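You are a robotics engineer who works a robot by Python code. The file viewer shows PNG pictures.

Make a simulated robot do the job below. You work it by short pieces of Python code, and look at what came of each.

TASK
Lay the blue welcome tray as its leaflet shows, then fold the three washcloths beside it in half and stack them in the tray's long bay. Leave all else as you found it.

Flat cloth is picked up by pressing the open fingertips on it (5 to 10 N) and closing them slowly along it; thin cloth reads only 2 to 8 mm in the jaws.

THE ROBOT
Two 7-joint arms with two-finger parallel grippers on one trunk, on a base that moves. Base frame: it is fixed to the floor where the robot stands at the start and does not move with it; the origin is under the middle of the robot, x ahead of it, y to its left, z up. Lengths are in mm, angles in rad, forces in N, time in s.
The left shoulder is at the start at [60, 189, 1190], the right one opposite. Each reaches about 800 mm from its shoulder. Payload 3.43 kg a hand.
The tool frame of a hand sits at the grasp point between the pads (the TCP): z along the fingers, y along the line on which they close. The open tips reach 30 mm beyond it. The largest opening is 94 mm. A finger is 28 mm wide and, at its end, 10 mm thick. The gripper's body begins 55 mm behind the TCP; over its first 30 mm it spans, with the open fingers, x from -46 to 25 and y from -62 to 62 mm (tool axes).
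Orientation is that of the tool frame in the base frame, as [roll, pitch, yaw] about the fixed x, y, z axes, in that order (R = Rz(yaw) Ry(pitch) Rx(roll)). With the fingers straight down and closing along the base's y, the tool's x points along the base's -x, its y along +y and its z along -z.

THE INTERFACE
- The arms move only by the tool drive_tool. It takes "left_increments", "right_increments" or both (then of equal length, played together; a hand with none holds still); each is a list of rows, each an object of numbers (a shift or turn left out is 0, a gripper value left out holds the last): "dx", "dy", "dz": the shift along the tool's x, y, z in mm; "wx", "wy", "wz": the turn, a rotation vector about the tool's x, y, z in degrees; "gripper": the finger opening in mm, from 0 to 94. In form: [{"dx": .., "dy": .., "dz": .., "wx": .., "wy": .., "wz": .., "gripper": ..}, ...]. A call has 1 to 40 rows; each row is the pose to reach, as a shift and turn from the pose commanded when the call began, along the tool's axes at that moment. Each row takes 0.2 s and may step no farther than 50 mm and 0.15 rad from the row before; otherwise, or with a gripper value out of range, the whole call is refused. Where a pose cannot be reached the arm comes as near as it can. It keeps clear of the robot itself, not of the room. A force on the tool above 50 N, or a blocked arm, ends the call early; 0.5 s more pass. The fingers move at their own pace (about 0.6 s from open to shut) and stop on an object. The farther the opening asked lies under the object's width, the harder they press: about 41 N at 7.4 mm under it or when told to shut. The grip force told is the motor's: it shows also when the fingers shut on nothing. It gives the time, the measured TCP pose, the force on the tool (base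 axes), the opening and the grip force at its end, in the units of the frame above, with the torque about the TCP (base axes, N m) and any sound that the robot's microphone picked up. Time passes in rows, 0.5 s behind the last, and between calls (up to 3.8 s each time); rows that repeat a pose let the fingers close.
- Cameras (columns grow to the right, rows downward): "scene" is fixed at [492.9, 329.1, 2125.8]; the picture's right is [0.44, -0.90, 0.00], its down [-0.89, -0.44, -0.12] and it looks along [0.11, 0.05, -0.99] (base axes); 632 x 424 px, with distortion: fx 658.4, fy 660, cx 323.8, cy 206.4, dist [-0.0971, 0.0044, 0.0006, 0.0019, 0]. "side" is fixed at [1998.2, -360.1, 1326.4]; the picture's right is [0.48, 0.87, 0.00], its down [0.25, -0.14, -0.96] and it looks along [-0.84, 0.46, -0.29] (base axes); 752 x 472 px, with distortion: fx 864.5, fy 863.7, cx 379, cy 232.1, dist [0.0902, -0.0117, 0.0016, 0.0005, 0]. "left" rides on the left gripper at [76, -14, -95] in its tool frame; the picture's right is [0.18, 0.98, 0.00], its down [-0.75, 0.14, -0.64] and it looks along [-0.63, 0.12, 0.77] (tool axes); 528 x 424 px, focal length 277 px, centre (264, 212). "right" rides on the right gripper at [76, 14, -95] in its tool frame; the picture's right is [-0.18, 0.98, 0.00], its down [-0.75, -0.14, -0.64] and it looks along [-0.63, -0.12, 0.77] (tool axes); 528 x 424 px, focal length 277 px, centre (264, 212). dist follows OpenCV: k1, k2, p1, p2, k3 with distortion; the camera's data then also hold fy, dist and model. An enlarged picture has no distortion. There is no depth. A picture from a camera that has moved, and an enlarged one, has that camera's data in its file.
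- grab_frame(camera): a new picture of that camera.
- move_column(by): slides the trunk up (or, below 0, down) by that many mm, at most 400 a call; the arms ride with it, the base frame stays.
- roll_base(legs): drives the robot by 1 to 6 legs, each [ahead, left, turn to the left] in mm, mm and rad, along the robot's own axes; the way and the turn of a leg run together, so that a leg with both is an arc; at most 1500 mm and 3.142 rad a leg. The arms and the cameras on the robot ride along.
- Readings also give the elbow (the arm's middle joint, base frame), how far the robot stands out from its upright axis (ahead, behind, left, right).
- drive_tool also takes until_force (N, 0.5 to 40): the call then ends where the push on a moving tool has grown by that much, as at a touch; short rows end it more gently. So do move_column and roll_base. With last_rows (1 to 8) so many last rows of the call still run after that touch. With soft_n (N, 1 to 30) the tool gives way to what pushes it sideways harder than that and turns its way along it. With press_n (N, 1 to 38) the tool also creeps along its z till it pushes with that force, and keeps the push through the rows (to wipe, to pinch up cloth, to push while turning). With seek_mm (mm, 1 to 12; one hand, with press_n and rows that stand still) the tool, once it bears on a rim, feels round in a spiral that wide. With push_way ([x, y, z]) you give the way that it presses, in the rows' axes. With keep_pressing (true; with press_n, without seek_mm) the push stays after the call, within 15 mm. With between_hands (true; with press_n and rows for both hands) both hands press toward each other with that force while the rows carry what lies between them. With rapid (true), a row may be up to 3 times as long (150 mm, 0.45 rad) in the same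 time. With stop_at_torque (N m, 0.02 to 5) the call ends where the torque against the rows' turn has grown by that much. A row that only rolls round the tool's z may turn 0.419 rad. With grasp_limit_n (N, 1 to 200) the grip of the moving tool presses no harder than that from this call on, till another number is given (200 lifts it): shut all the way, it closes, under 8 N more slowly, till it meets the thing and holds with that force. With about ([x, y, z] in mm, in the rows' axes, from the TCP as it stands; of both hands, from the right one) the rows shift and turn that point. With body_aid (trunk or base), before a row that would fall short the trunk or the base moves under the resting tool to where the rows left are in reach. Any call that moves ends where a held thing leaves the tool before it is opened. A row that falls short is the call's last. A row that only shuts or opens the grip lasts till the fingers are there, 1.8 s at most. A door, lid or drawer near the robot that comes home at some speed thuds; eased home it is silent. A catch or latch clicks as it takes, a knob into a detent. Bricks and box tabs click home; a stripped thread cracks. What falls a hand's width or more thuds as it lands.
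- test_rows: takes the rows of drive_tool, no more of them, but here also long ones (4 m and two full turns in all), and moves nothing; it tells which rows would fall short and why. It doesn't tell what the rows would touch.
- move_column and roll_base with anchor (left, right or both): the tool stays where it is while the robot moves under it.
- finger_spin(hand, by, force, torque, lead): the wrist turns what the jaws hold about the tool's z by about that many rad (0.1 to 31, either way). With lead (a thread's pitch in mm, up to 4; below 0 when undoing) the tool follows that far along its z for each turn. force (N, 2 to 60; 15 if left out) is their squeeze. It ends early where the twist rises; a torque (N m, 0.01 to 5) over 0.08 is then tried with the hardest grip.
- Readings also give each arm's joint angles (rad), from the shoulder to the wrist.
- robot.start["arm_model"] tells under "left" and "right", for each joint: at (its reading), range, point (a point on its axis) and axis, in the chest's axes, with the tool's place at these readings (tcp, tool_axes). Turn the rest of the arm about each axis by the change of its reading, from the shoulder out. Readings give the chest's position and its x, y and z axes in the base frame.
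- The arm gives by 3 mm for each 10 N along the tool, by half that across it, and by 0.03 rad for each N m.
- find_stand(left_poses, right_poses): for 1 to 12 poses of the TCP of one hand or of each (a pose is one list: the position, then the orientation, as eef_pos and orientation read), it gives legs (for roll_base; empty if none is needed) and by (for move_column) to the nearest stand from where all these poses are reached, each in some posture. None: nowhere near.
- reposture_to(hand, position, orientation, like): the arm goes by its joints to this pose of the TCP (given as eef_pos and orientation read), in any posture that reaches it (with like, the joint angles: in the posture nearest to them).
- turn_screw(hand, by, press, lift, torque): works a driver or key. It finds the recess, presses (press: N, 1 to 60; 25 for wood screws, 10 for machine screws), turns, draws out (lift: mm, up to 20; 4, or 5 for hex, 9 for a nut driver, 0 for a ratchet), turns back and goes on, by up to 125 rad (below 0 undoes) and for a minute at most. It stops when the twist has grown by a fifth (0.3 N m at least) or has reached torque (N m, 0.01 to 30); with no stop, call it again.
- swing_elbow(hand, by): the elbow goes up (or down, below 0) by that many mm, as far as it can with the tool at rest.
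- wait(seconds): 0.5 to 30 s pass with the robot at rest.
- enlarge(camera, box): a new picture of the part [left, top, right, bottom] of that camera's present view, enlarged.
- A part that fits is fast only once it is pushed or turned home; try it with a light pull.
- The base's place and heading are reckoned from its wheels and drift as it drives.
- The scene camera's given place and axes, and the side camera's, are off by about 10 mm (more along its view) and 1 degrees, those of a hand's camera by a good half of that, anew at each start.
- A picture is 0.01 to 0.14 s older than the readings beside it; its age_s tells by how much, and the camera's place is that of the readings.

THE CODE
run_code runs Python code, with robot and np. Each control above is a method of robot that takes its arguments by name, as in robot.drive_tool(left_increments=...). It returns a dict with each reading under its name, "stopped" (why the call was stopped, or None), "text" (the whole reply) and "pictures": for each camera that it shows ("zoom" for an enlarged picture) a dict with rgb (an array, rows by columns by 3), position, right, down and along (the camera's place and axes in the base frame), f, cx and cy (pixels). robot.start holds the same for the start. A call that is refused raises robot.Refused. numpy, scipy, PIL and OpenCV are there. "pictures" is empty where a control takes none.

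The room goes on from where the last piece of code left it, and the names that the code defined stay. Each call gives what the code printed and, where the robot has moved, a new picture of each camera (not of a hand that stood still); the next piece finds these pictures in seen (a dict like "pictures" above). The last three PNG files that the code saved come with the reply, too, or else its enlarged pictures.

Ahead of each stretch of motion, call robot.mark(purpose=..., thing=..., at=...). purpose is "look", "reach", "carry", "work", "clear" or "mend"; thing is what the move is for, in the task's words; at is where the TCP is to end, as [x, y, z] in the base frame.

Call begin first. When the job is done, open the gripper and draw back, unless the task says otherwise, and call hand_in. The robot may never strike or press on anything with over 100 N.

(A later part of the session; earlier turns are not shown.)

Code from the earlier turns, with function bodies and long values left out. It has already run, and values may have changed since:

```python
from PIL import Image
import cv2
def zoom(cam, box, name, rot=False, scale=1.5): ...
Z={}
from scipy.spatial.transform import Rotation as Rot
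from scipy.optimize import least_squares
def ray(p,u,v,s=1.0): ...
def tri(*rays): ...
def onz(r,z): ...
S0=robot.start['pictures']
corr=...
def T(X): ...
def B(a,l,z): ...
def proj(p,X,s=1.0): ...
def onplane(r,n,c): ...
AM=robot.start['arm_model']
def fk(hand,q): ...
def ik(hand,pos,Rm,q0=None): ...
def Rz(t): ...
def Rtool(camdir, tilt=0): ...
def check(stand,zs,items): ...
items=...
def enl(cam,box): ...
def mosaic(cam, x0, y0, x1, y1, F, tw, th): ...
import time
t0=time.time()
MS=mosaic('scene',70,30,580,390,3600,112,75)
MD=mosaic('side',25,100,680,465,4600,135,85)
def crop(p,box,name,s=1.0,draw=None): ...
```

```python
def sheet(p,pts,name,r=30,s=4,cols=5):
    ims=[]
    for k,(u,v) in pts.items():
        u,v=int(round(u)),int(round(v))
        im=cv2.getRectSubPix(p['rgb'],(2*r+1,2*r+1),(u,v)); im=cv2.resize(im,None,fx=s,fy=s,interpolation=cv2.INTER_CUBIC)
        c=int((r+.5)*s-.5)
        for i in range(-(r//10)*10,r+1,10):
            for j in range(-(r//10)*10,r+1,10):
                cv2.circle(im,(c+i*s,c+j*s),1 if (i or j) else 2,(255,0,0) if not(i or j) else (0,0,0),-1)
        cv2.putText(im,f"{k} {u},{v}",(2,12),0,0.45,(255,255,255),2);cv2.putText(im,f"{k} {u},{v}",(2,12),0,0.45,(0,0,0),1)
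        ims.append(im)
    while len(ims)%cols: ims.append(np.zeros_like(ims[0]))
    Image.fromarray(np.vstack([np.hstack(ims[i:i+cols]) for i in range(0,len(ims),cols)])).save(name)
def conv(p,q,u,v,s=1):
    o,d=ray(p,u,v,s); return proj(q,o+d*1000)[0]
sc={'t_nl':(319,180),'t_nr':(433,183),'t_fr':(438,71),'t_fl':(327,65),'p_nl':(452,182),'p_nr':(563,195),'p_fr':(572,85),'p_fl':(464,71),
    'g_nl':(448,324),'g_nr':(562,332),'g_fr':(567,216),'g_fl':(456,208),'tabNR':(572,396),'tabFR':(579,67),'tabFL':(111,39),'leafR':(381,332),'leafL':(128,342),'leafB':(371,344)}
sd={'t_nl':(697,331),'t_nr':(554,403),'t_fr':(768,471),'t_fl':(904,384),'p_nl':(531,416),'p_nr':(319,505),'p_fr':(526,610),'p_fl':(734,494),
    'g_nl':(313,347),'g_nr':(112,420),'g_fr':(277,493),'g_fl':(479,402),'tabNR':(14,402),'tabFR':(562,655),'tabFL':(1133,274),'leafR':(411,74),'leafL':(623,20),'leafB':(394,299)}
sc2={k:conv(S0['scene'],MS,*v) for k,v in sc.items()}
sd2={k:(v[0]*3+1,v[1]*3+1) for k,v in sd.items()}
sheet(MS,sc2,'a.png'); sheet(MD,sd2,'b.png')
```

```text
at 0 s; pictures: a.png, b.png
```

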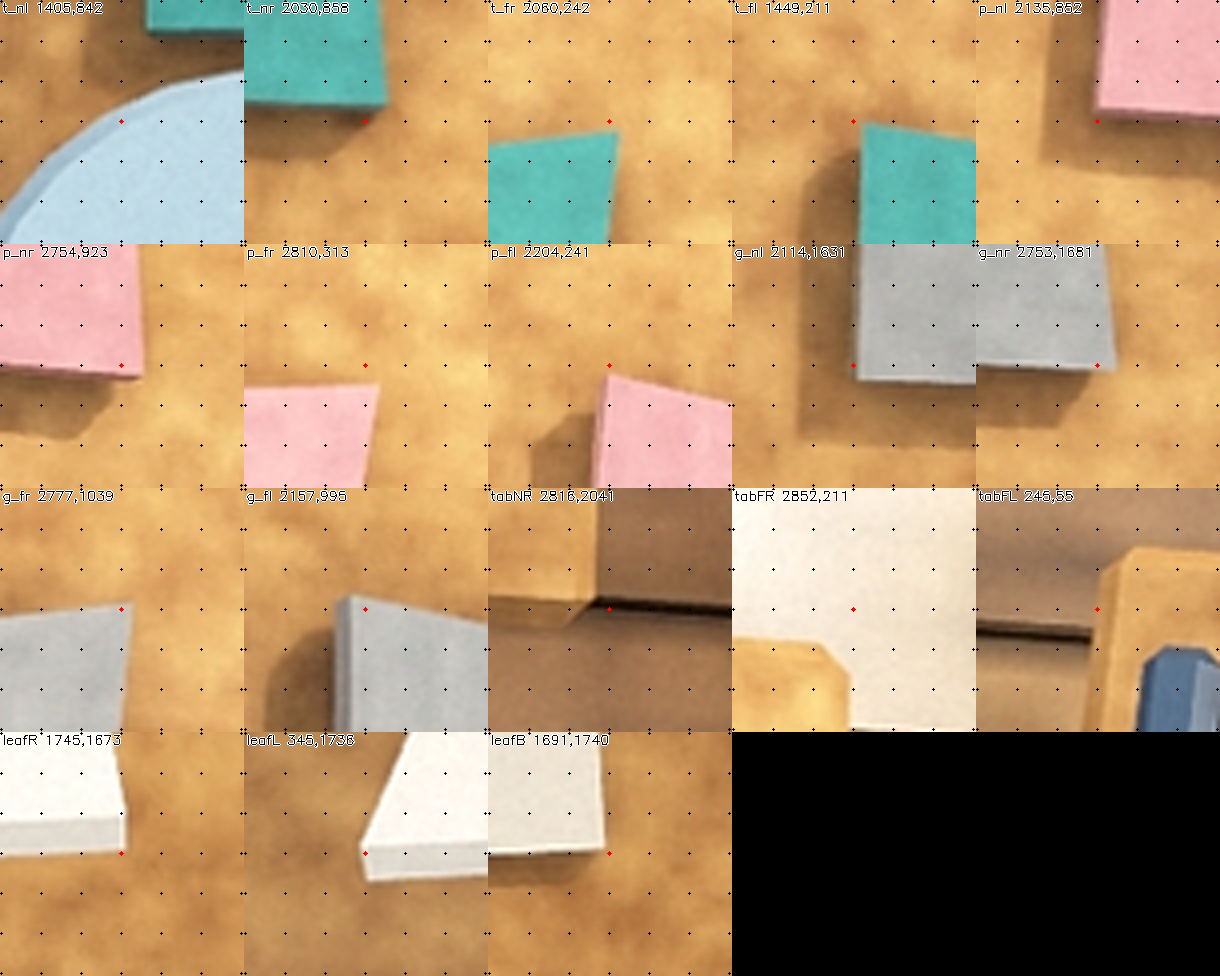

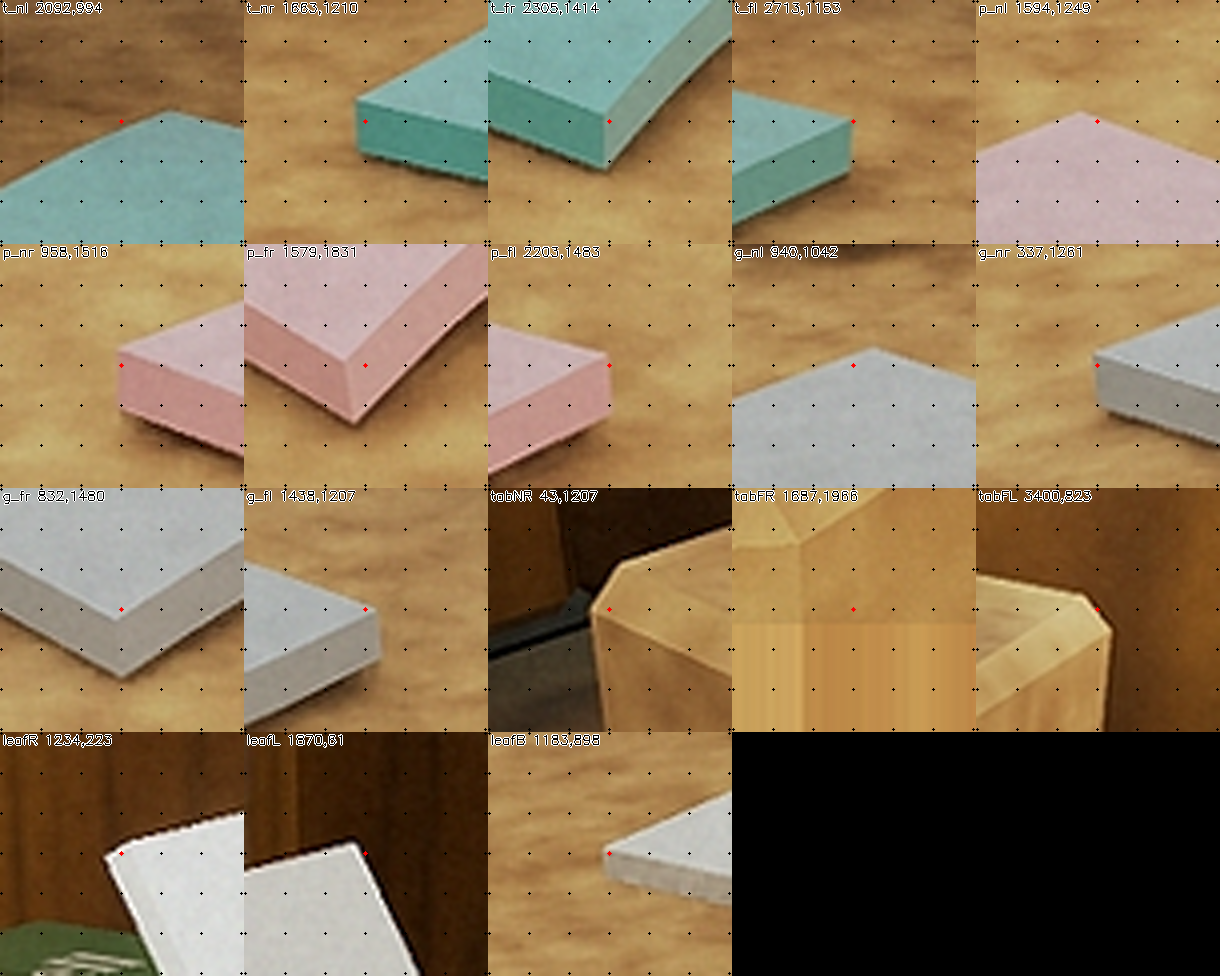

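```python
scp={'t_nl':(1411.5,819.3),'t_nr':(2035.5,853.5),'t_fr':(2062.5,244.5),'t_fl':(1451.2,211.5),'p_nl':(2135.5,848.5),'p_nr':(2759.7,925.2),'p_fr':(2813.5,317.7),'p_fl':(2204,243.2),
'g_nl':(2115.5,1634.5),'g_nr':(2757.7,1682.5),'g_fr':(2780,1037.7),'g_fl':(2153.7,991.5),'leafR':(1746,1663.5),'leafL':(343.7,1736),'leafB':(1690,1738.7)}
sdp={'t_nl':(2104.5,991.2),'t_nr':(1660.7,1204.2),'t_fr':(2304,1412.2),'t_fl':(2712.7,1152.7),'p_nl':(1590.2,1246.5),'p_nr':(957,1512.5),'p_fr':(1574,1829.7),'p_fl':(2202.7,1480.2),
'g_nl':(945.2,1037.5),'g_nr':(336.2,1258.5),'g_fr':(831.2,1482.7),'g_fl':(1441.5,1207.2),'leafR':(1235,220.7),'leafL':(1867.7,58.2),'leafB':(1181.5,896.7)}
def xf(p,R,t):   # camera under the rigid map X -> R X + t
    q=dict(p); q['position']=R@np.array(p['position'])+t
    for k in('right','down','along'): q[k]=R@np.array(p[k])
    return q
def nudge(p,d):  # shift d[:3], turn d[3:] (rad) about own place
    R=Rot.from_rotvec(d[3:]).as_matrix(); c=np.array(p['position']); return xf(p,R,c-R@c+d[:3])
RT=Rz(-22.1)
MS0=xf(MS,RT,np.zeros(3)); MD0=xf(MD,RT,np.zeros(3))
ks=list(scp); X0=np.array([tri(ray(MS0,*scp[k]),ray(MD0,*sdp[k]))[0] for k in ks])
u1=np.array([scp[k] for k in ks]);u2=np.array([sdp[k] for k in ks])
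def f(x):
    a=nudge(MS0,x[:6]);b=nudge(MD0,x[6:12]);X=x[12:].reshape(-1,3)
    return np.r_[(proj(a,X)-u1).ravel()/0.8,(proj(b,X)-u2).ravel()/0.8,x[:3]/8,x[3:6]/.012,x[6:9]/8,x[9:12]/.012,(X[:12,2]-X[:12,2].mean())/.4,(X[12,2]-X[13,2])/.3]
s=least_squares(f,np.r_[np.zeros(12),X0.ravel()],x_scale=np.r_[[1,1,1,.001,.001,.001]*2,np.ones(X0.size)])
print(s.cost,s.x[:12].round(4)); print(np.abs(s.fun[:60]).max())
MS1=nudge(MS0,s.x[:6]);MD1=nudge(MD0,s.x[6:12]); XP=dict(zip(ks,s.x[12:].reshape(-1,3)))
for k in ks: print(k,XP[k].round(1))
for k,(a,b) in corr.items():
    X,e=tri(ray(MS1,*conv(Z[a[0]],MS,*a[1:])),ray(MD1,*conv(Z[b[0]],MD,*b[1:])))
    print(k,X.round(1),np.round(e[0],1))
```

```text
10.738569418444175 [-1.0768e+00  1.6659e+00 -5.1561e+00  0.0000e+00 -2.3000e-03 -2.7000e-03
  1.0746e+00 -1.6664e+00  5.1563e+00 -9.0000e-03  3.6000e-03  4.1000e-03]
1.4465371967540364
t_nl [816.  145.  761.3]
t_nr [819.  -94.1 761.3]
t_fr [1060.9  -93.2  761.1]
t_fl [1057.6  146.1  761.2]
p_nl [ 823.7 -132.1  761.3]
p_nr [ 810.1 -370.8  761.7]
p_fr [1051.4 -386.8  761.1]
p_fl [1064.5 -148.   762.2]
g_nl [ 527.  -137.6  761.4]
g_nr [ 525.8 -376.5  761.2]
g_fr [ 767.7 -379.7  761.2]
g_fl [ 768.8 -141.   762.4]
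leafR [ 520.8   22.3 1021.9]
leafL [ 470.7  440.4 1021.9]
leafB [477.9  17.9 759.3]
bayFR [1075.7  192.9  817.8] 0.6
bayFL [1076.   366.   816.9] 0.0
lowFL [1076.2  610.5  781.5] 0.1
lowNL [768.9 611.  781. ] 0.0
ringPink [814.5 561.9 784.9] 0.1
ringOr [814.7 485.6 785.1] 0.3
ringJar [902.7 564.2 779. ] 0.1
ringHold [1014.5  556.7  778.6] 0.0
peg2 [903.8 487.5 788.8] 0.7
bayNR [769.2 191.5 818.4] 0.7
pinkcap [714.5 389.5 862.5] 0.1
tealcap [563.4 506.7 862.6] 0.4
orcap [715.7  39.5 862.5] 0.3
tumb1 [772.  130.3 834.4] 0.1
tumb2 [756.1 -76.5 833.4] 0.3
candle [682.5 -48.4 811.9] 0.0
lidknob [581.9 -68.4 790. ] 0.4
jar [718.6 216.8 811.9] 0.4
greyc [ 768.2 -140.7  762.8] 0.1
greyc2 [ 527.8 -137.8  761.4] 0.1
tealc [819.4 -93.4 761.2] 0.3
pinkc [ 823.8 -132.5  761.2] 0.1
tealc2 [816.4 144.5 761.1] 0.3
leafbase [478.5  18.3 758.6] 0.4
dishc [737.1 547.9 775.1] 0.1
dishc2 [642.7 567.6 775.6] 0.2
at 0 s; pictures: none, as the robot has not moved
```

```python
from scipy.ndimage import map_coordinates, gaussian_filter
from scipy.optimize import minimize
def samp(p,uv,sig=0):
    key='_f%.1f'%sig
    if key not in p: p[key]=cv2.GaussianBlur(p['rgb'].astype(np.float32),(0,0),sig) if sig else p['rgb'].astype(np.float32)
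    uv=np.asarray(uv,np.float32); sh=uv.shape[:-1]; uv=uv.reshape(-1,2)
    return np.stack([map_coordinates(p[key][...,c],[uv[:,1],uv[:,0]],order=1,mode='nearest') for c in range(3)],-1).reshape(*sh,3)
def ortho(p,c,z,half,res=0.25):
    # picture: a up, l to the left (as the scene camera sees it)
    ha,hl=(half,half) if np.isscalar(half) else half
    aa=c[0]+np.arange(ha,-ha-1e-6,-res); ll=c[1]+np.arange(hl,-hl-1e-6,-res)
    Lg,Ag=np.meshgrid(ll,aa); uv=proj(p,np.stack([Ag.ravel(),Lg.ravel(),np.full(Ag.size,z)],1)).reshape(*Ag.shape,2).astype(np.float32)
    return cv2.remap(p['rgb'],uv[...,0],uv[...,1],cv2.INTER_CUBIC)
def circ(c,r,z,n=72,t0=0,t1=360):
    t=np.radians(np.linspace(t0,t1,n,endpoint=False)); return np.stack([c[0]+r*np.cos(t),c[1]+r*np.sin(t),np.full(n,z)],1)
def tile(ims,name,cols=4):
    h=max(i.shape[0] for i in ims);w=max(i.shape[1] for i in ims)
    ims=[np.pad(i,((0,h-i.shape[0]),(0,w-i.shape[1]),(0,0))) for i in ims]
    while len(ims)%cols: ims.append(np.zeros_like(ims[0]))
    Image.fromarray(np.vstack([np.hstack(ims[i:i+cols]) for i in range(0,len(ims),cols)])).save(name)
def fitc(p,c,r,z,dr=0.5,win=2.0,t0=0,t1=360):
    def sc(x): return -np.mean(np.sqrt(np.linalg.norm(samp(p,proj(p,circ(x,x[2]+dr,z,90,t0,t1)))-samp(p,proj(p,circ(x,x[2]-dr,z,90,t0,t1))),axis=1)))
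    g=[(c[0]+i,c[1]+j,r+k) for i in np.arange(-win,win+.1,1) for j in np.arange(-win,win+.1,1) for k in (-1,-.5,0,.5,1)]
    x=min(g,key=sc); x=minimize(sc,x,method='Nelder-Mead',options=dict(initial_simplex=np.array(x)+np.vstack([np.zeros(3),np.eye(3)*.5]),xatol=.02,fatol=.001)).x
    return x
zt=756.3
g={'ringP':((814.5,561.9),23.5,785),'ringO':((814.7,485.6),23.5,785),'ringT':((814.7,409.6),23.5,785),'ringJ':((902.7,564.2),31.5,779),'ringH':((1014.5,556.7),31.3,778.7),
'peg2':((903.8,487.5),15.5,789),'peg1':((903.8,411.5),15.5,789),'pink':((714.5,389.5),12.3,861.5),'teal':((563.4,506.7),12.3,861.5),'orange':((715.7,39.5),12.3,861.5),
'tumb1':((772,130.3),28,832.5),'tumb2':((756.1,-76.5),28,832.5),'candle':((682.5,-48.4),19,811),'knob':((581.9,-68.4),10.5,788),'lid':((581.9,-68.4),27,769),'jar':((718.6,216.8),26,812),'holder':((718,308),26,784)}
C={};ims=[]
for k,(c,r,z) in g.items():
    x=fitc(MS1,c,r,z); C[k]=np.r_[x,z]; print(k,C[k].round(1))
    im=ortho(MS1,x,z,37,.25); cv2.circle(im,(148*16,148*16),int(x[2]*4*16),(255,0,0),1,cv2.LINE_AA,4); cv2.putText(im,k,(2,14),0,.5,(0,0,0),1); ims.append(im)
tile(ims,'a.png',5)
Image.fromarray(ortho(MD1,(860,500),785,(120,120),.25)).save('b.png')
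```

```text
ringP [814.8 562.7  22.9 785. ]
ringO [814.7 486.5  23.  785. ]
ringT [814.4 410.3  23.  785. ]
ringJ [902.9 564.4  31.9 779. ]
ringH [1015.7  558.6   30.6  778.7]
peg2 [903.  487.8  16.1 789. ]
peg1 [902.6 409.8  16.  789. ]
pink [714.7 390.2  11.9 861.5]
teal [563.5 507.3  12.  861.5]
orange [714.6  40.3  12.7 861.5]
tumb1 [771.7 130.6  29.  832.5]
tumb2 [756.1 -76.7  28.9 832.5]
candle [682.9 -48.4  19.6 811. ]
knob [581.5 -68.4  10.6 788. ]
lid [581.2 -68.3  27.8 769. ]
jar [718.8 216.6  26.  812. ]
holder [716.2 309.   26.1 784. ]
at 0 s; pictures: a.png, b.png
```

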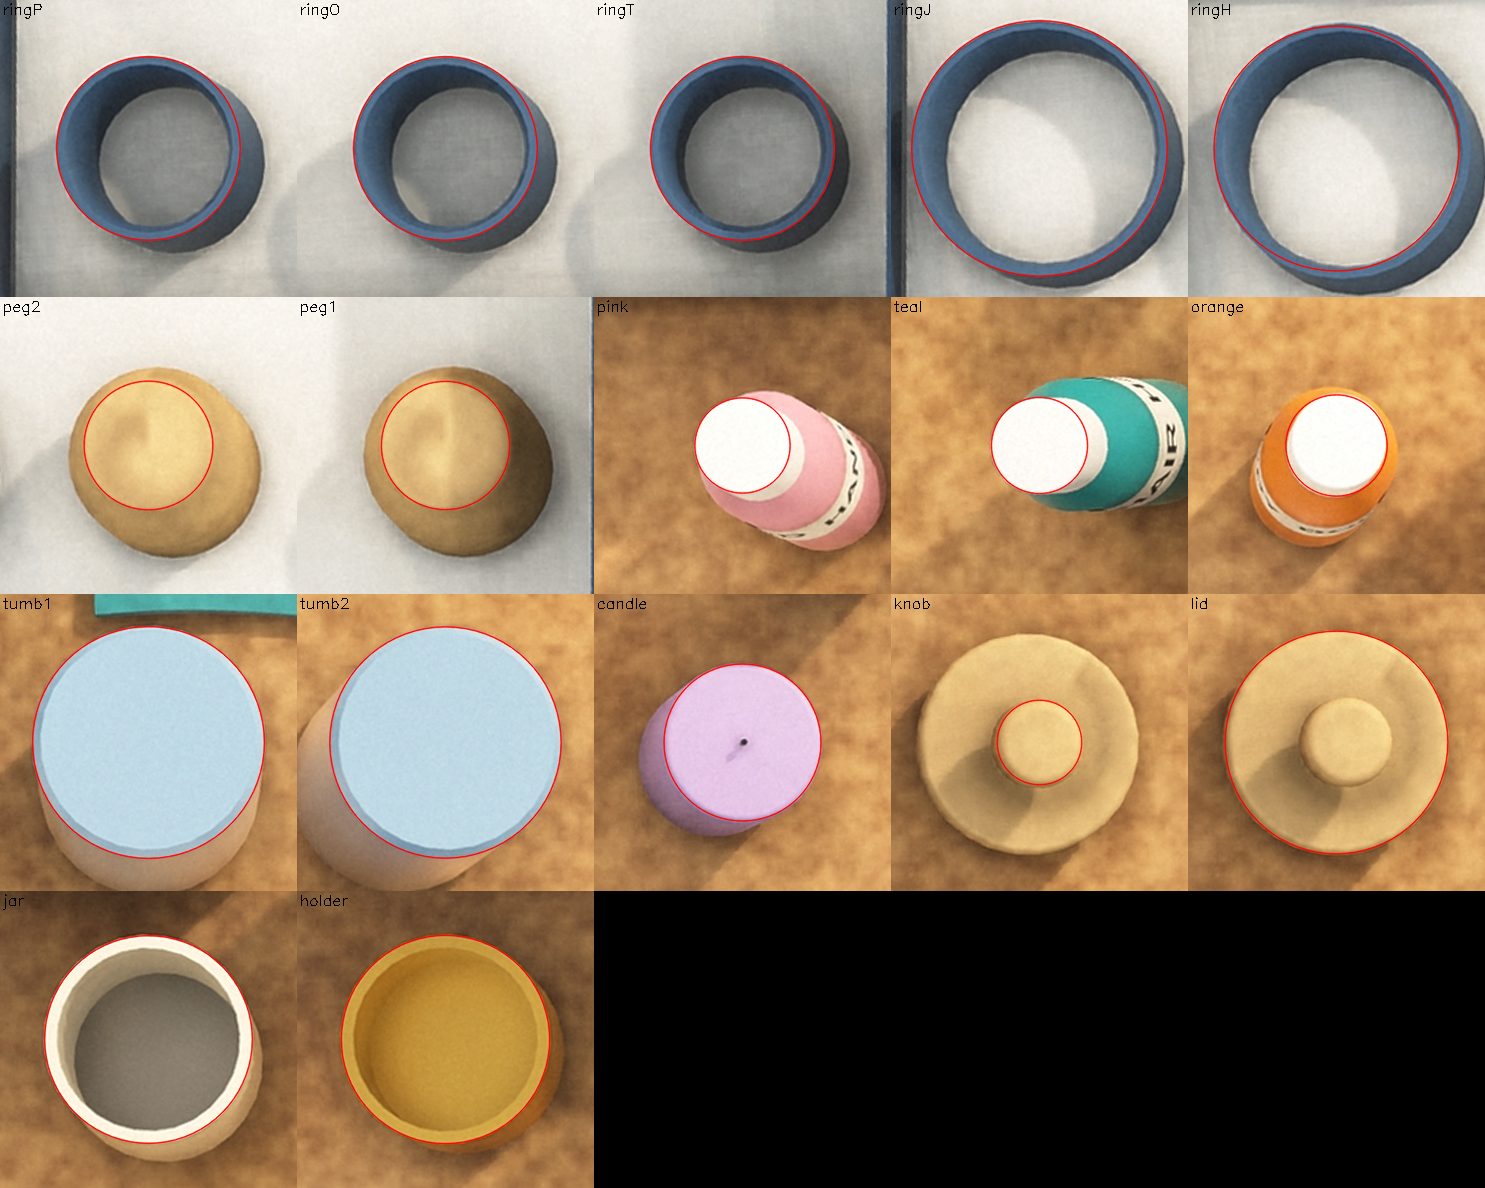

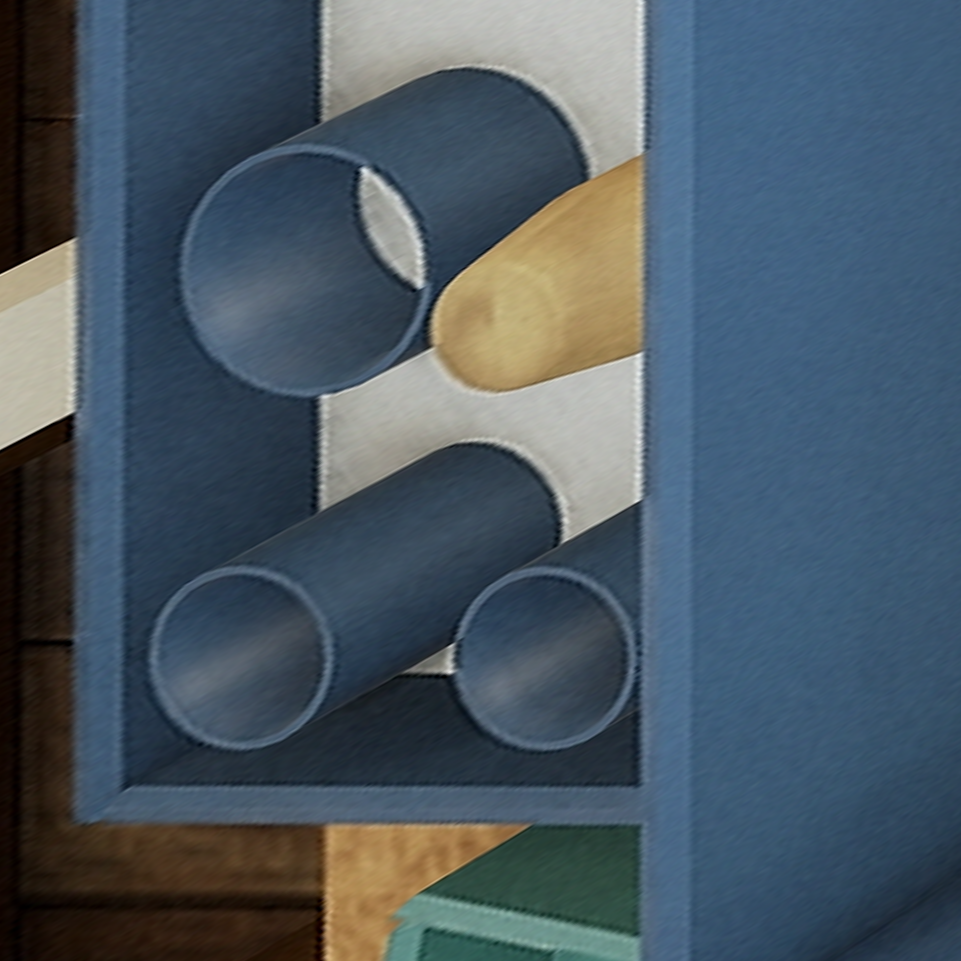

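```python
C['ringH']=np.r_[fitc(MS1,(1015,557),32,778.7,win=1,t0=-30,t1=130),778.7]; print(C['ringH'])
def gridv(p,c,z,half,res,step=10):
    ha,hl=(half,half) if np.isscalar(half) else half
    im=ortho(p,c,z,half,res).copy(); ov=im.copy()
    for a in np.arange(np.ceil((c[0]-ha)/step)*step,c[0]+ha+1e-6,step):
        y=int(round((c[0]+ha-a)/res)); cv2.line(ov,(0,y),(im.shape[1],y),(255,0,0),1)
    for l in np.arange(np.ceil((c[1]-hl)/step)*step,c[1]+hl+1e-6,step):
        x=int(round((c[1]+hl-l)/res)); cv2.line(ov,(x,0),(x,im.shape[0]),(255,0,0),1)
    im=cv2.addWeighted(im,.75,ov,.25,0)
    k=max(1,int(np.ceil(36*res/step)))*step
    for a in np.arange(np.ceil((c[0]-ha)/k)*k,c[0]+ha+1e-6,k): cv2.putText(im,'%d'%a,(0,int((c[0]+ha-a)/res)+4),0,.38,(0,0,160),1)
    for l in np.arange(np.ceil((c[1]-hl)/k)*k,c[1]+hl+1e-6,k): cv2.putText(im,'%d'%l,(int((c[1]+hl-l)/res)-12,10),0,.38,(0,0,160),1)
    return im
tile([gridv(MS1,(680,530),775.5,70,.2),gridv(MS1,(1020,430),769,70,.2),gridv(MS1,(470,-80),780,70,.2),gridv(MD1,(470,-80),780,70,.2)],'a.png',2)
tile([gridv(MS1,(920,280),818,(170,110),.3),gridv(MS1,(920,500),781.5,(170,130),.3)],'b.png',2)
# heights along vertical edges in the side picture
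def zline(p,a,l,z0,z1,name):
    uv=proj(p,[[a,l,z] for z in range(z0,z1+1,5)]); u,v=uv.mean(0); x0,y0=int(u-150),int(v-200)
    im=p['rgb'][y0:y0+400,x0:x0+300].copy()
    for z,q in zip(range(z0,z1+1,5),uv):
        q=(int(round(q[0]-x0)),int(round(q[1]-y0))); cv2.circle(im,q,1,(255,0,0),-1)
        if z%10==0: cv2.putText(im,str(z),(q[0]+5,q[1]+4),0,.4,(255,255,255),1)
    cv2.putText(im,name,(2,14),0,.5,(255,255,255),1); return im
def front(c,r):
    d=MD1['position'][:2]-np.array(c[:2]); d/=np.linalg.norm(d); return np.array(c[:2])+d*r
tile([zline(MD1,*front(C['orange'],17),750,870,'orange'),zline(MD1,*front(C['tumb2'],29),750,840,'tumb'),zline(MD1,*front(C['lid'],27.8),750,800,'lid'),zline(MD1,*front(C['holder'],-26),750,800,'holder back'),
      zline(MD1,1076,193,750,830,'bay'),zline(MD1,*front(C['ringH'],32),750,790,'ringH'),zline(MD1,777,358,750,830,'bay in'),zline(MD1,*front(C['candle'],19.6),750,830,'candle')],'c.png',4)
```

```text
[1015.09293166  557.15605521   31.9319288   778.7       ]
at 0 s; pictures: a.png, b.png, c.png
```

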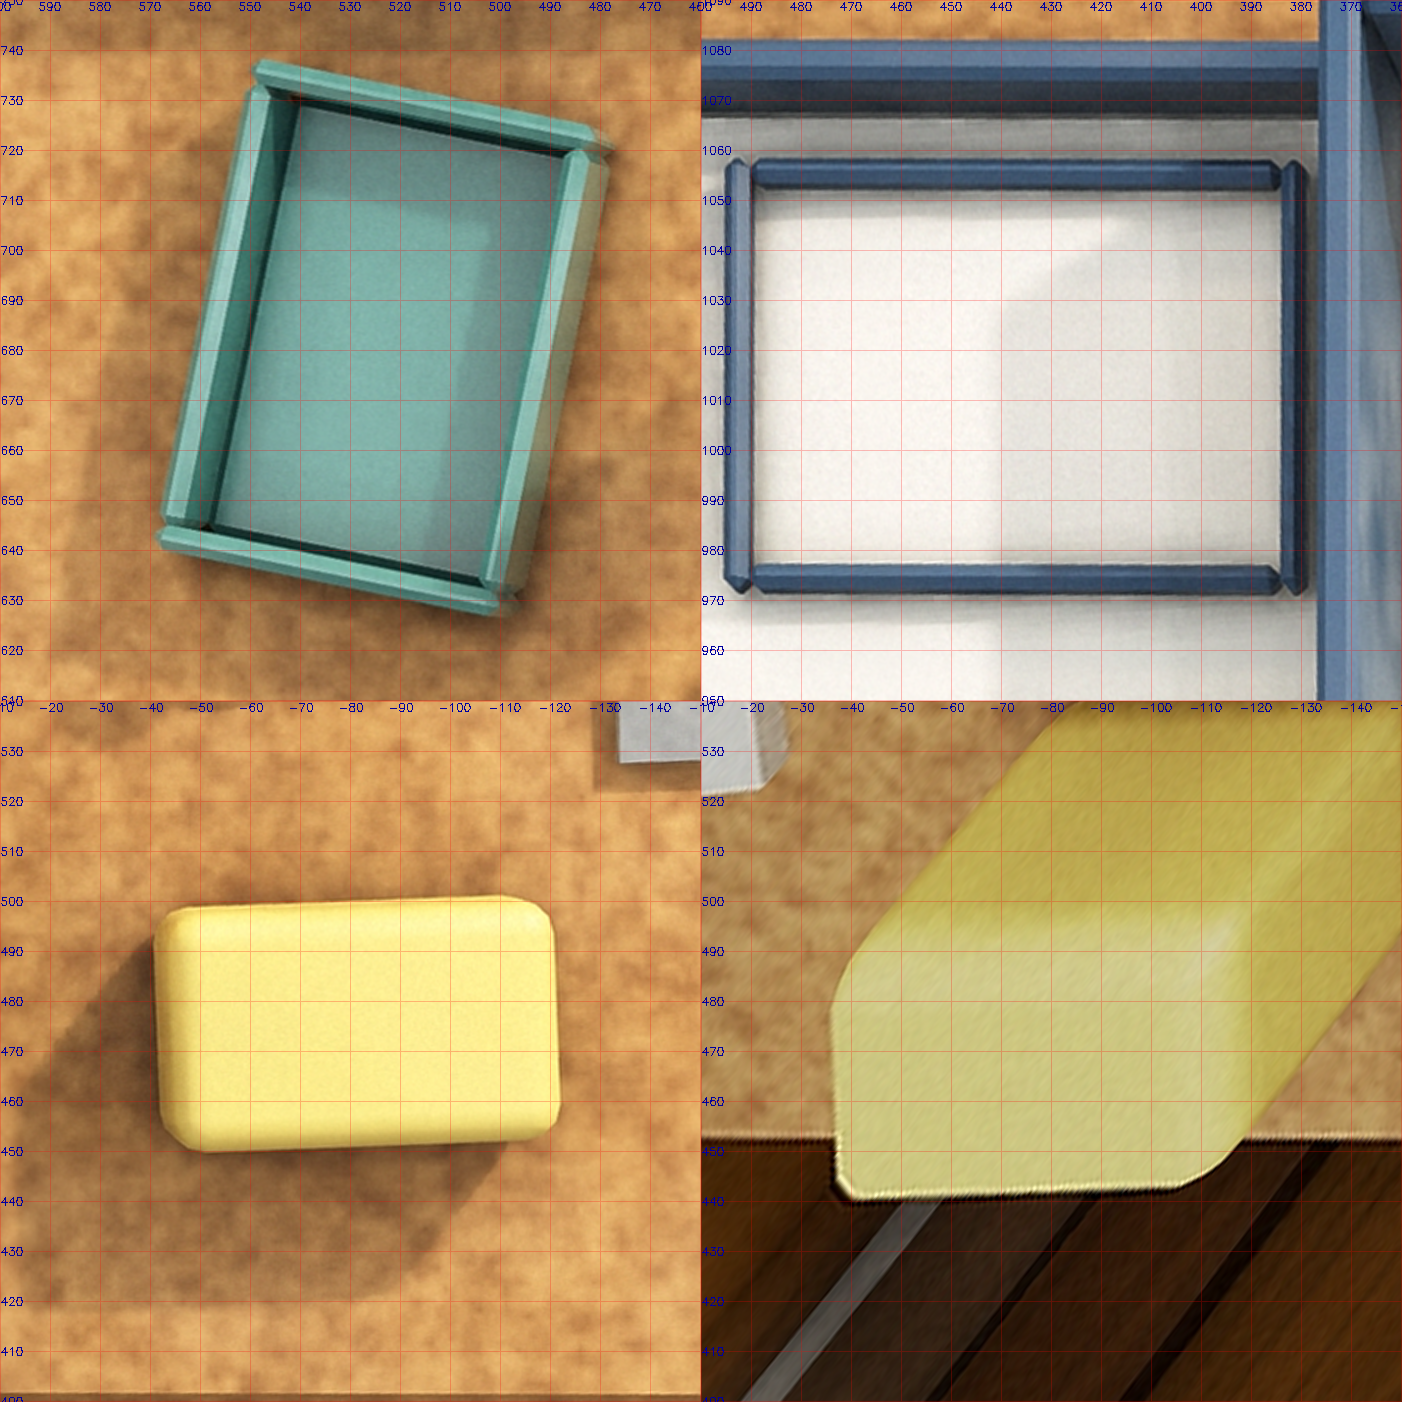

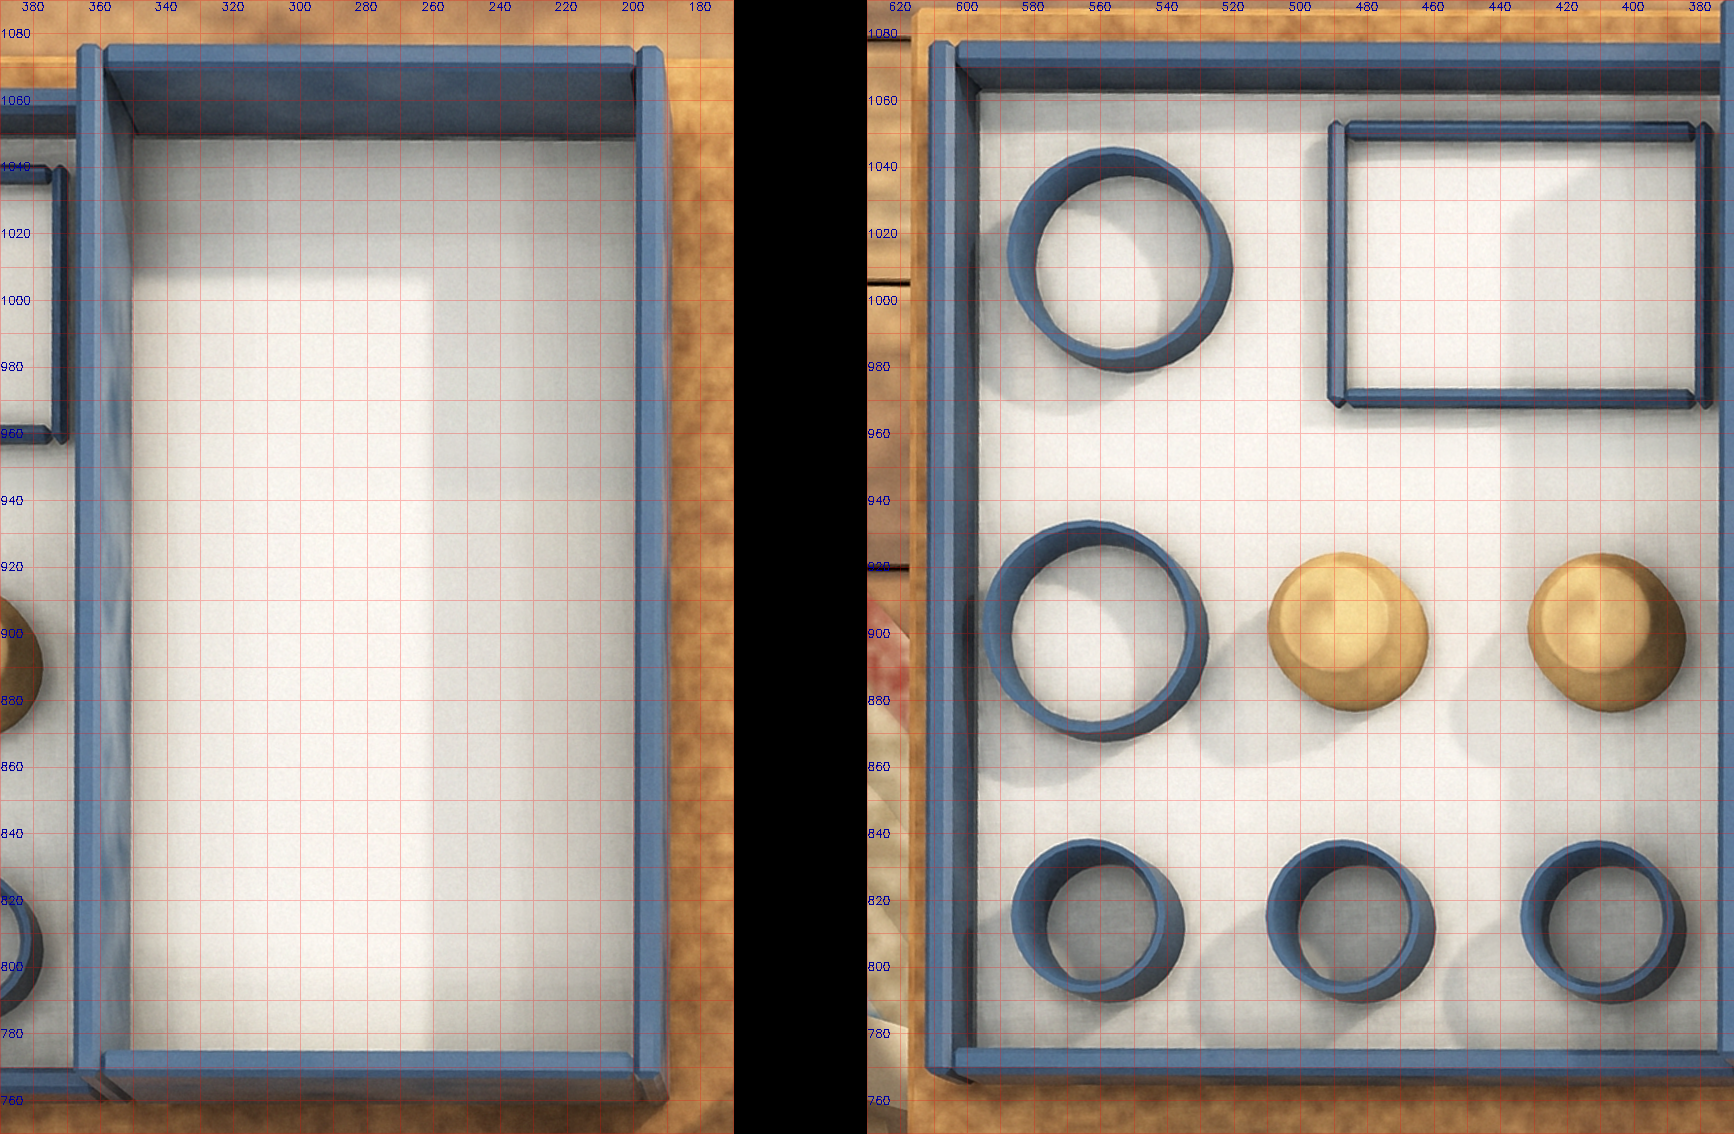

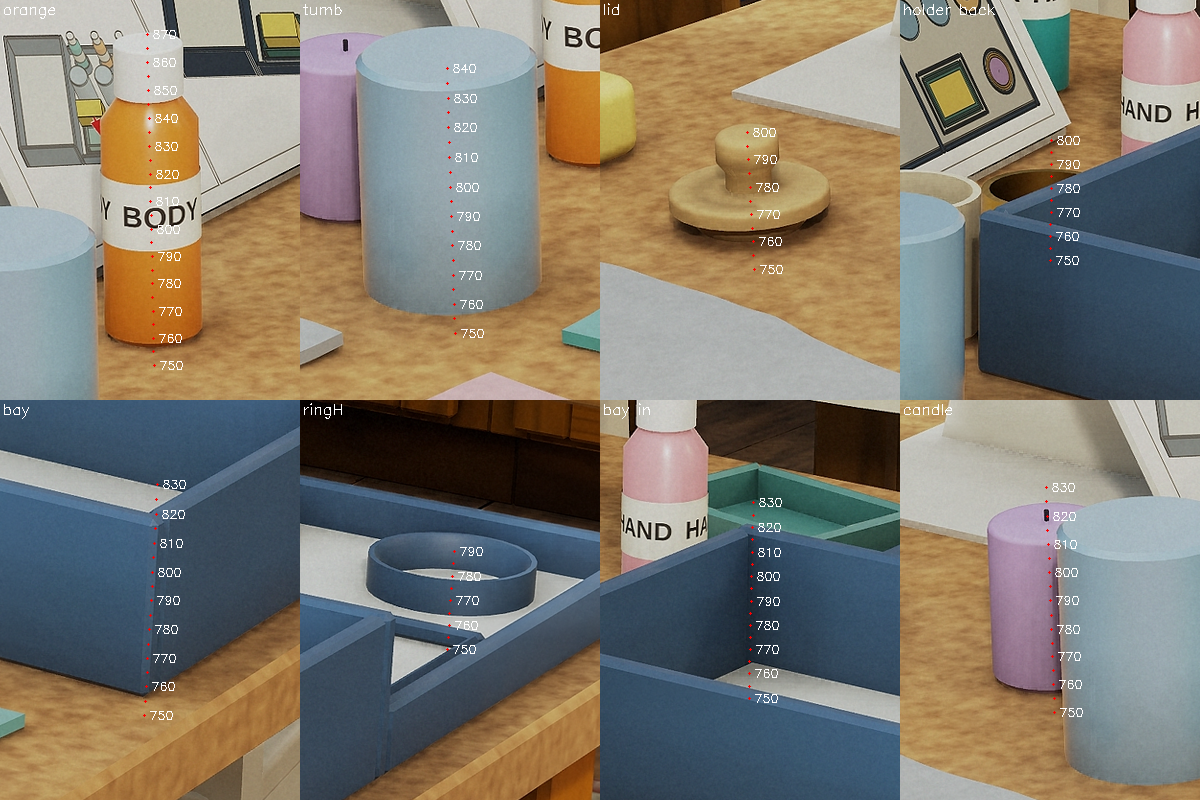

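```python
C['holder']=np.array([715.8,308.4,26.1,788]); C['orange'][:2]=(715.0,40.0)
def leg(p,q):
    d=Rz(-p[2])[:2,:2]@(np.array(q[:2],float)-np.array(p[:2],float)); th=np.radians((q[2]-p[2]+180)%360-180)
    if abs(th)<1e-6: return [float(d[0]),float(d[1]),0.0]
    V=np.array([[np.sin(th),-(1-np.cos(th))],[1-np.cos(th),np.sin(th)]])/th
    v=np.linalg.solve(V,d); return [float(v[0]),float(v[1]),float(th)]
way=[(0,0,-22.1),(60,-500,20),(450,-770,80),(1080,-775,105),(1450,-400,170),(1420,-60,180)]
legs=[leg(way[i],way[i+1]) for i in range(len(way)-1)]
print(np.round(legs,2))
robot.mark(purpose="reach",thing="pink bottle",at=B(714.7,390.2,845).round(0).tolist())
r=robot.roll_base(legs=legs); print(r['text']); last=r
```

```text
[[ 7.0730e+01 -5.1022e+02  7.3000e-01]
 [ 4.5930e+01 -4.9460e+02  1.0500e+00]
 [-3.2730e+01 -6.3420e+02  4.4000e-01]
 [-2.0530e+01 -5.5578e+02  1.1300e+00]
 [ 5.9590e+01 -3.3652e+02  1.7000e-01]]
time: 13.7
left_eef_pos: [1303.6, -68.0, 908.6]
left_orientation: [-3.129, -0.007, 0.396]
left_ft_force: [0.4, -0.2, -0.2]
left_moment: [0.01, 0.04, 0.0]
left_finger_gap: 94.0
left_finger_force: 0.2
left_joint angles: [1.051, 0.607, 0.468, 1.777, 0.0, 0.3, -1.049]
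left_elbow: [1317.0, 41.0, 1365.2]
right_eef_pos: [985.5, 499.3, 930.7]
right_orientation: [-3.136, -0.011, 0.398]
right_ft_force: [-0.5, -0.1, 0.1]
right_moment: [0.0, -0.07, 0.0]
right_finger_gap: 94.0
right_finger_force: 0.0
right_joint angles: [-0.155, 0.361, 0.579, 2.136, -0.01, 0.075, 0.162]
right_elbow: [1028.0, 528.0, 1403.0]
trunk travel left (down, up): [-762.0, 228.0]
robot x, y, heading: [1326.5, 483.9, -2.744]
stands out: [360.0, 240.0, 560.0, 260.0]
chest position: [1331.0, 480.3, 1189.2]
chest axes: [[-0.9231, -0.3845, -0.0007], [0.3845, -0.9231, -0.0028], [0.0004, -0.0028, 1.0]]
cut short: leg 2, 4
at 14 s; pictures: scene, right, left, side
```

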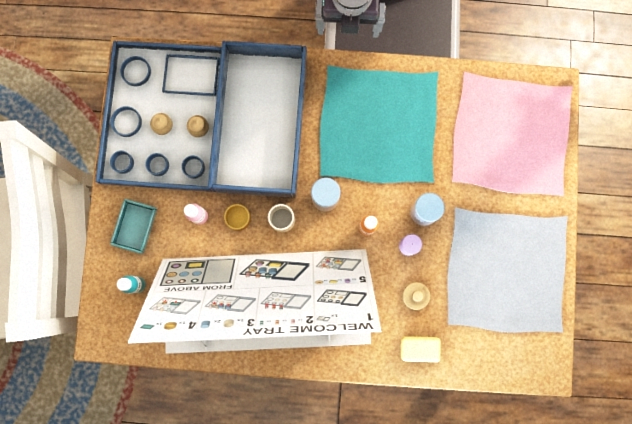

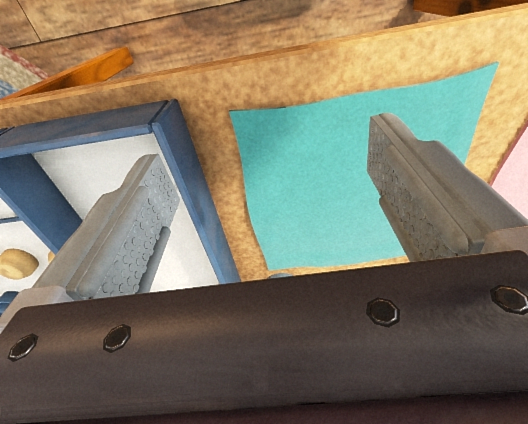

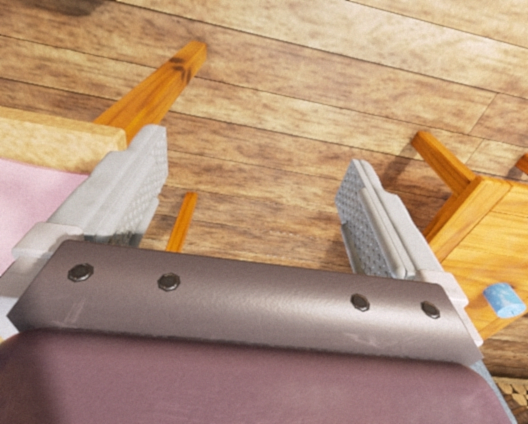

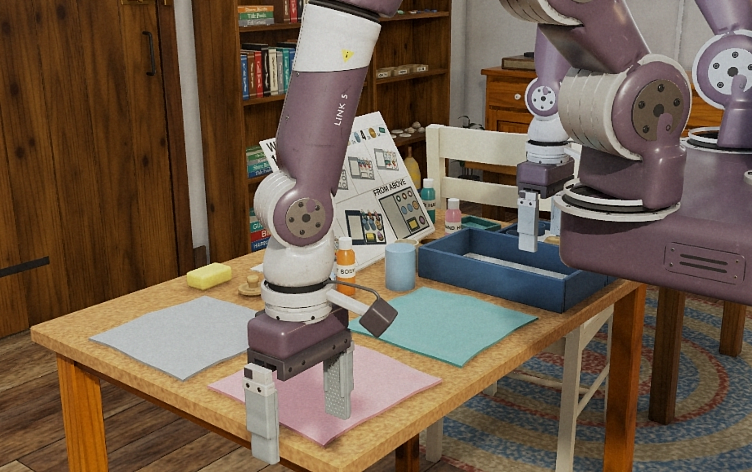

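```python
def hmos(cam,x0=0,y0=0,x1=528,y1=300,F=1000,tw=176,th=141):
    tiles=[]
    for y in range(y0,y1,th-8):
        for x in range(x0,x1,tw-8):
            xx=min(x,528-tw); yy=min(y,424-th)
            tiles.append(enl(cam,[xx,yy,xx+tw,yy+th]))
            if xx+tw>=x1: break
        if yy+th>=y1: break
    ex=np.array([((-t['cx'])/t['f'],(-t['cy'])/t['f'],(t['rgb'].shape[1]-t['cx'])/t['f'],(t['rgb'].shape[0]-t['cy'])/t['f']) for t in tiles])
    cx=-ex[:,0].min()*F; cy=-ex[:,1].min()*F; W=int(ex[:,2].max()*F+cx); H=int(ex[:,3].max()*F+cy)
    acc=np.zeros((H,W,3),np.float32); wt=np.zeros((H,W),np.float32)
    for t in tiles:
        s=F/t['f']; M=np.array([[s,0,cx-s*t['cx']],[0,s,cy-s*t['cy']]])
        h,w=t['rgb'].shape[:2]; ww=(np.minimum(np.minimum(np.arange(w),np.arange(w)[::-1])[None,:],np.minimum(np.arange(h),np.arange(h)[::-1])[:,None]).astype(np.float32))**2
        ww=cv2.warpAffine(ww,M,(W,H)); acc+=cv2.warpAffine(t['rgb'].astype(np.float32),M,(W,H),flags=cv2.INTER_CUBIC)*ww[...,None]; wt+=ww
    p={k:np.mean([t[k] for t in tiles],0) for k in ('position','right','down','along')}
    p.update(f=F,cx=cx,cy=cy,rgb=np.clip(acc/np.maximum(wt,1e-6)[...,None],0,255).astype(np.uint8))
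    return p
def tool(r,hand): return np.array(r[hand+'_eef_pos'],float), Rot.from_euler('xyz',r[hand+'_orientation']).as_matrix()
def intool(p,r,hand):
    t,R=tool(r,hand); return xf(p,R.T,-R.T@t)
t0=time.time()
HR=hmos('right',F=831,y1=270);HL=hmos('left',F=831,y1=270); print(time.time()-t0,HR['rgb'].shape,HR['cx'],HR['cy'])
for h,p,n in(('right',HR,'a.png'),('left',HL,'b.png')):
    q=intool(p,last,h); print({k:np.round(q[k],4) for k in('position','right','down','along')})
    im=p['rgb'].copy()
    for y in(-47,47):
        for x in(-14,14):
            uv=proj(q,[[x,y,z] for z in(30,20,10,0,-10,-20,-30)])
            for u in uv: cv2.circle(im,(int(u[0]),int(u[1])),2,(255,0,0),-1)
            print(h,x,y,uv[0].round(1))
    Image.fromarray(im).save(n)
```

```text
6.356054306030273 (822, 1583, 3) 791.9047046083504 635.9234749127662
{'position': array([ 75.5808,  14.4221, -95.2565]), 'right': array([-1.847e-01,  9.828e-01, -3.000e-04]), 'down': array([-0.753 , -0.1416, -0.6425]), 'along': array([-0.6316, -0.1184,  0.7662])}
right -14 -47 [563.9 613.4]
right 14 -47 [505.2 487.3]
right -14 47 [1063.1  537.3]
right 14 47 [1066.9  390.3]
{'position': array([ 76.0751, -12.7937, -94.0161]), 'right': array([1.829e-01, 9.831e-01, 7.000e-04]), 'down': array([-0.7534,  0.1406, -0.6425]), 'along': array([-0.6317,  0.1171,  0.7664])}
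left -14 -47 [511.  542.5]
left 14 -47 [505.5 395.3]
left -14 47 [1013.6  618.1]
left 14 47 [1071.5  491.8]
at 14 s; pictures: a.png, b.png
```

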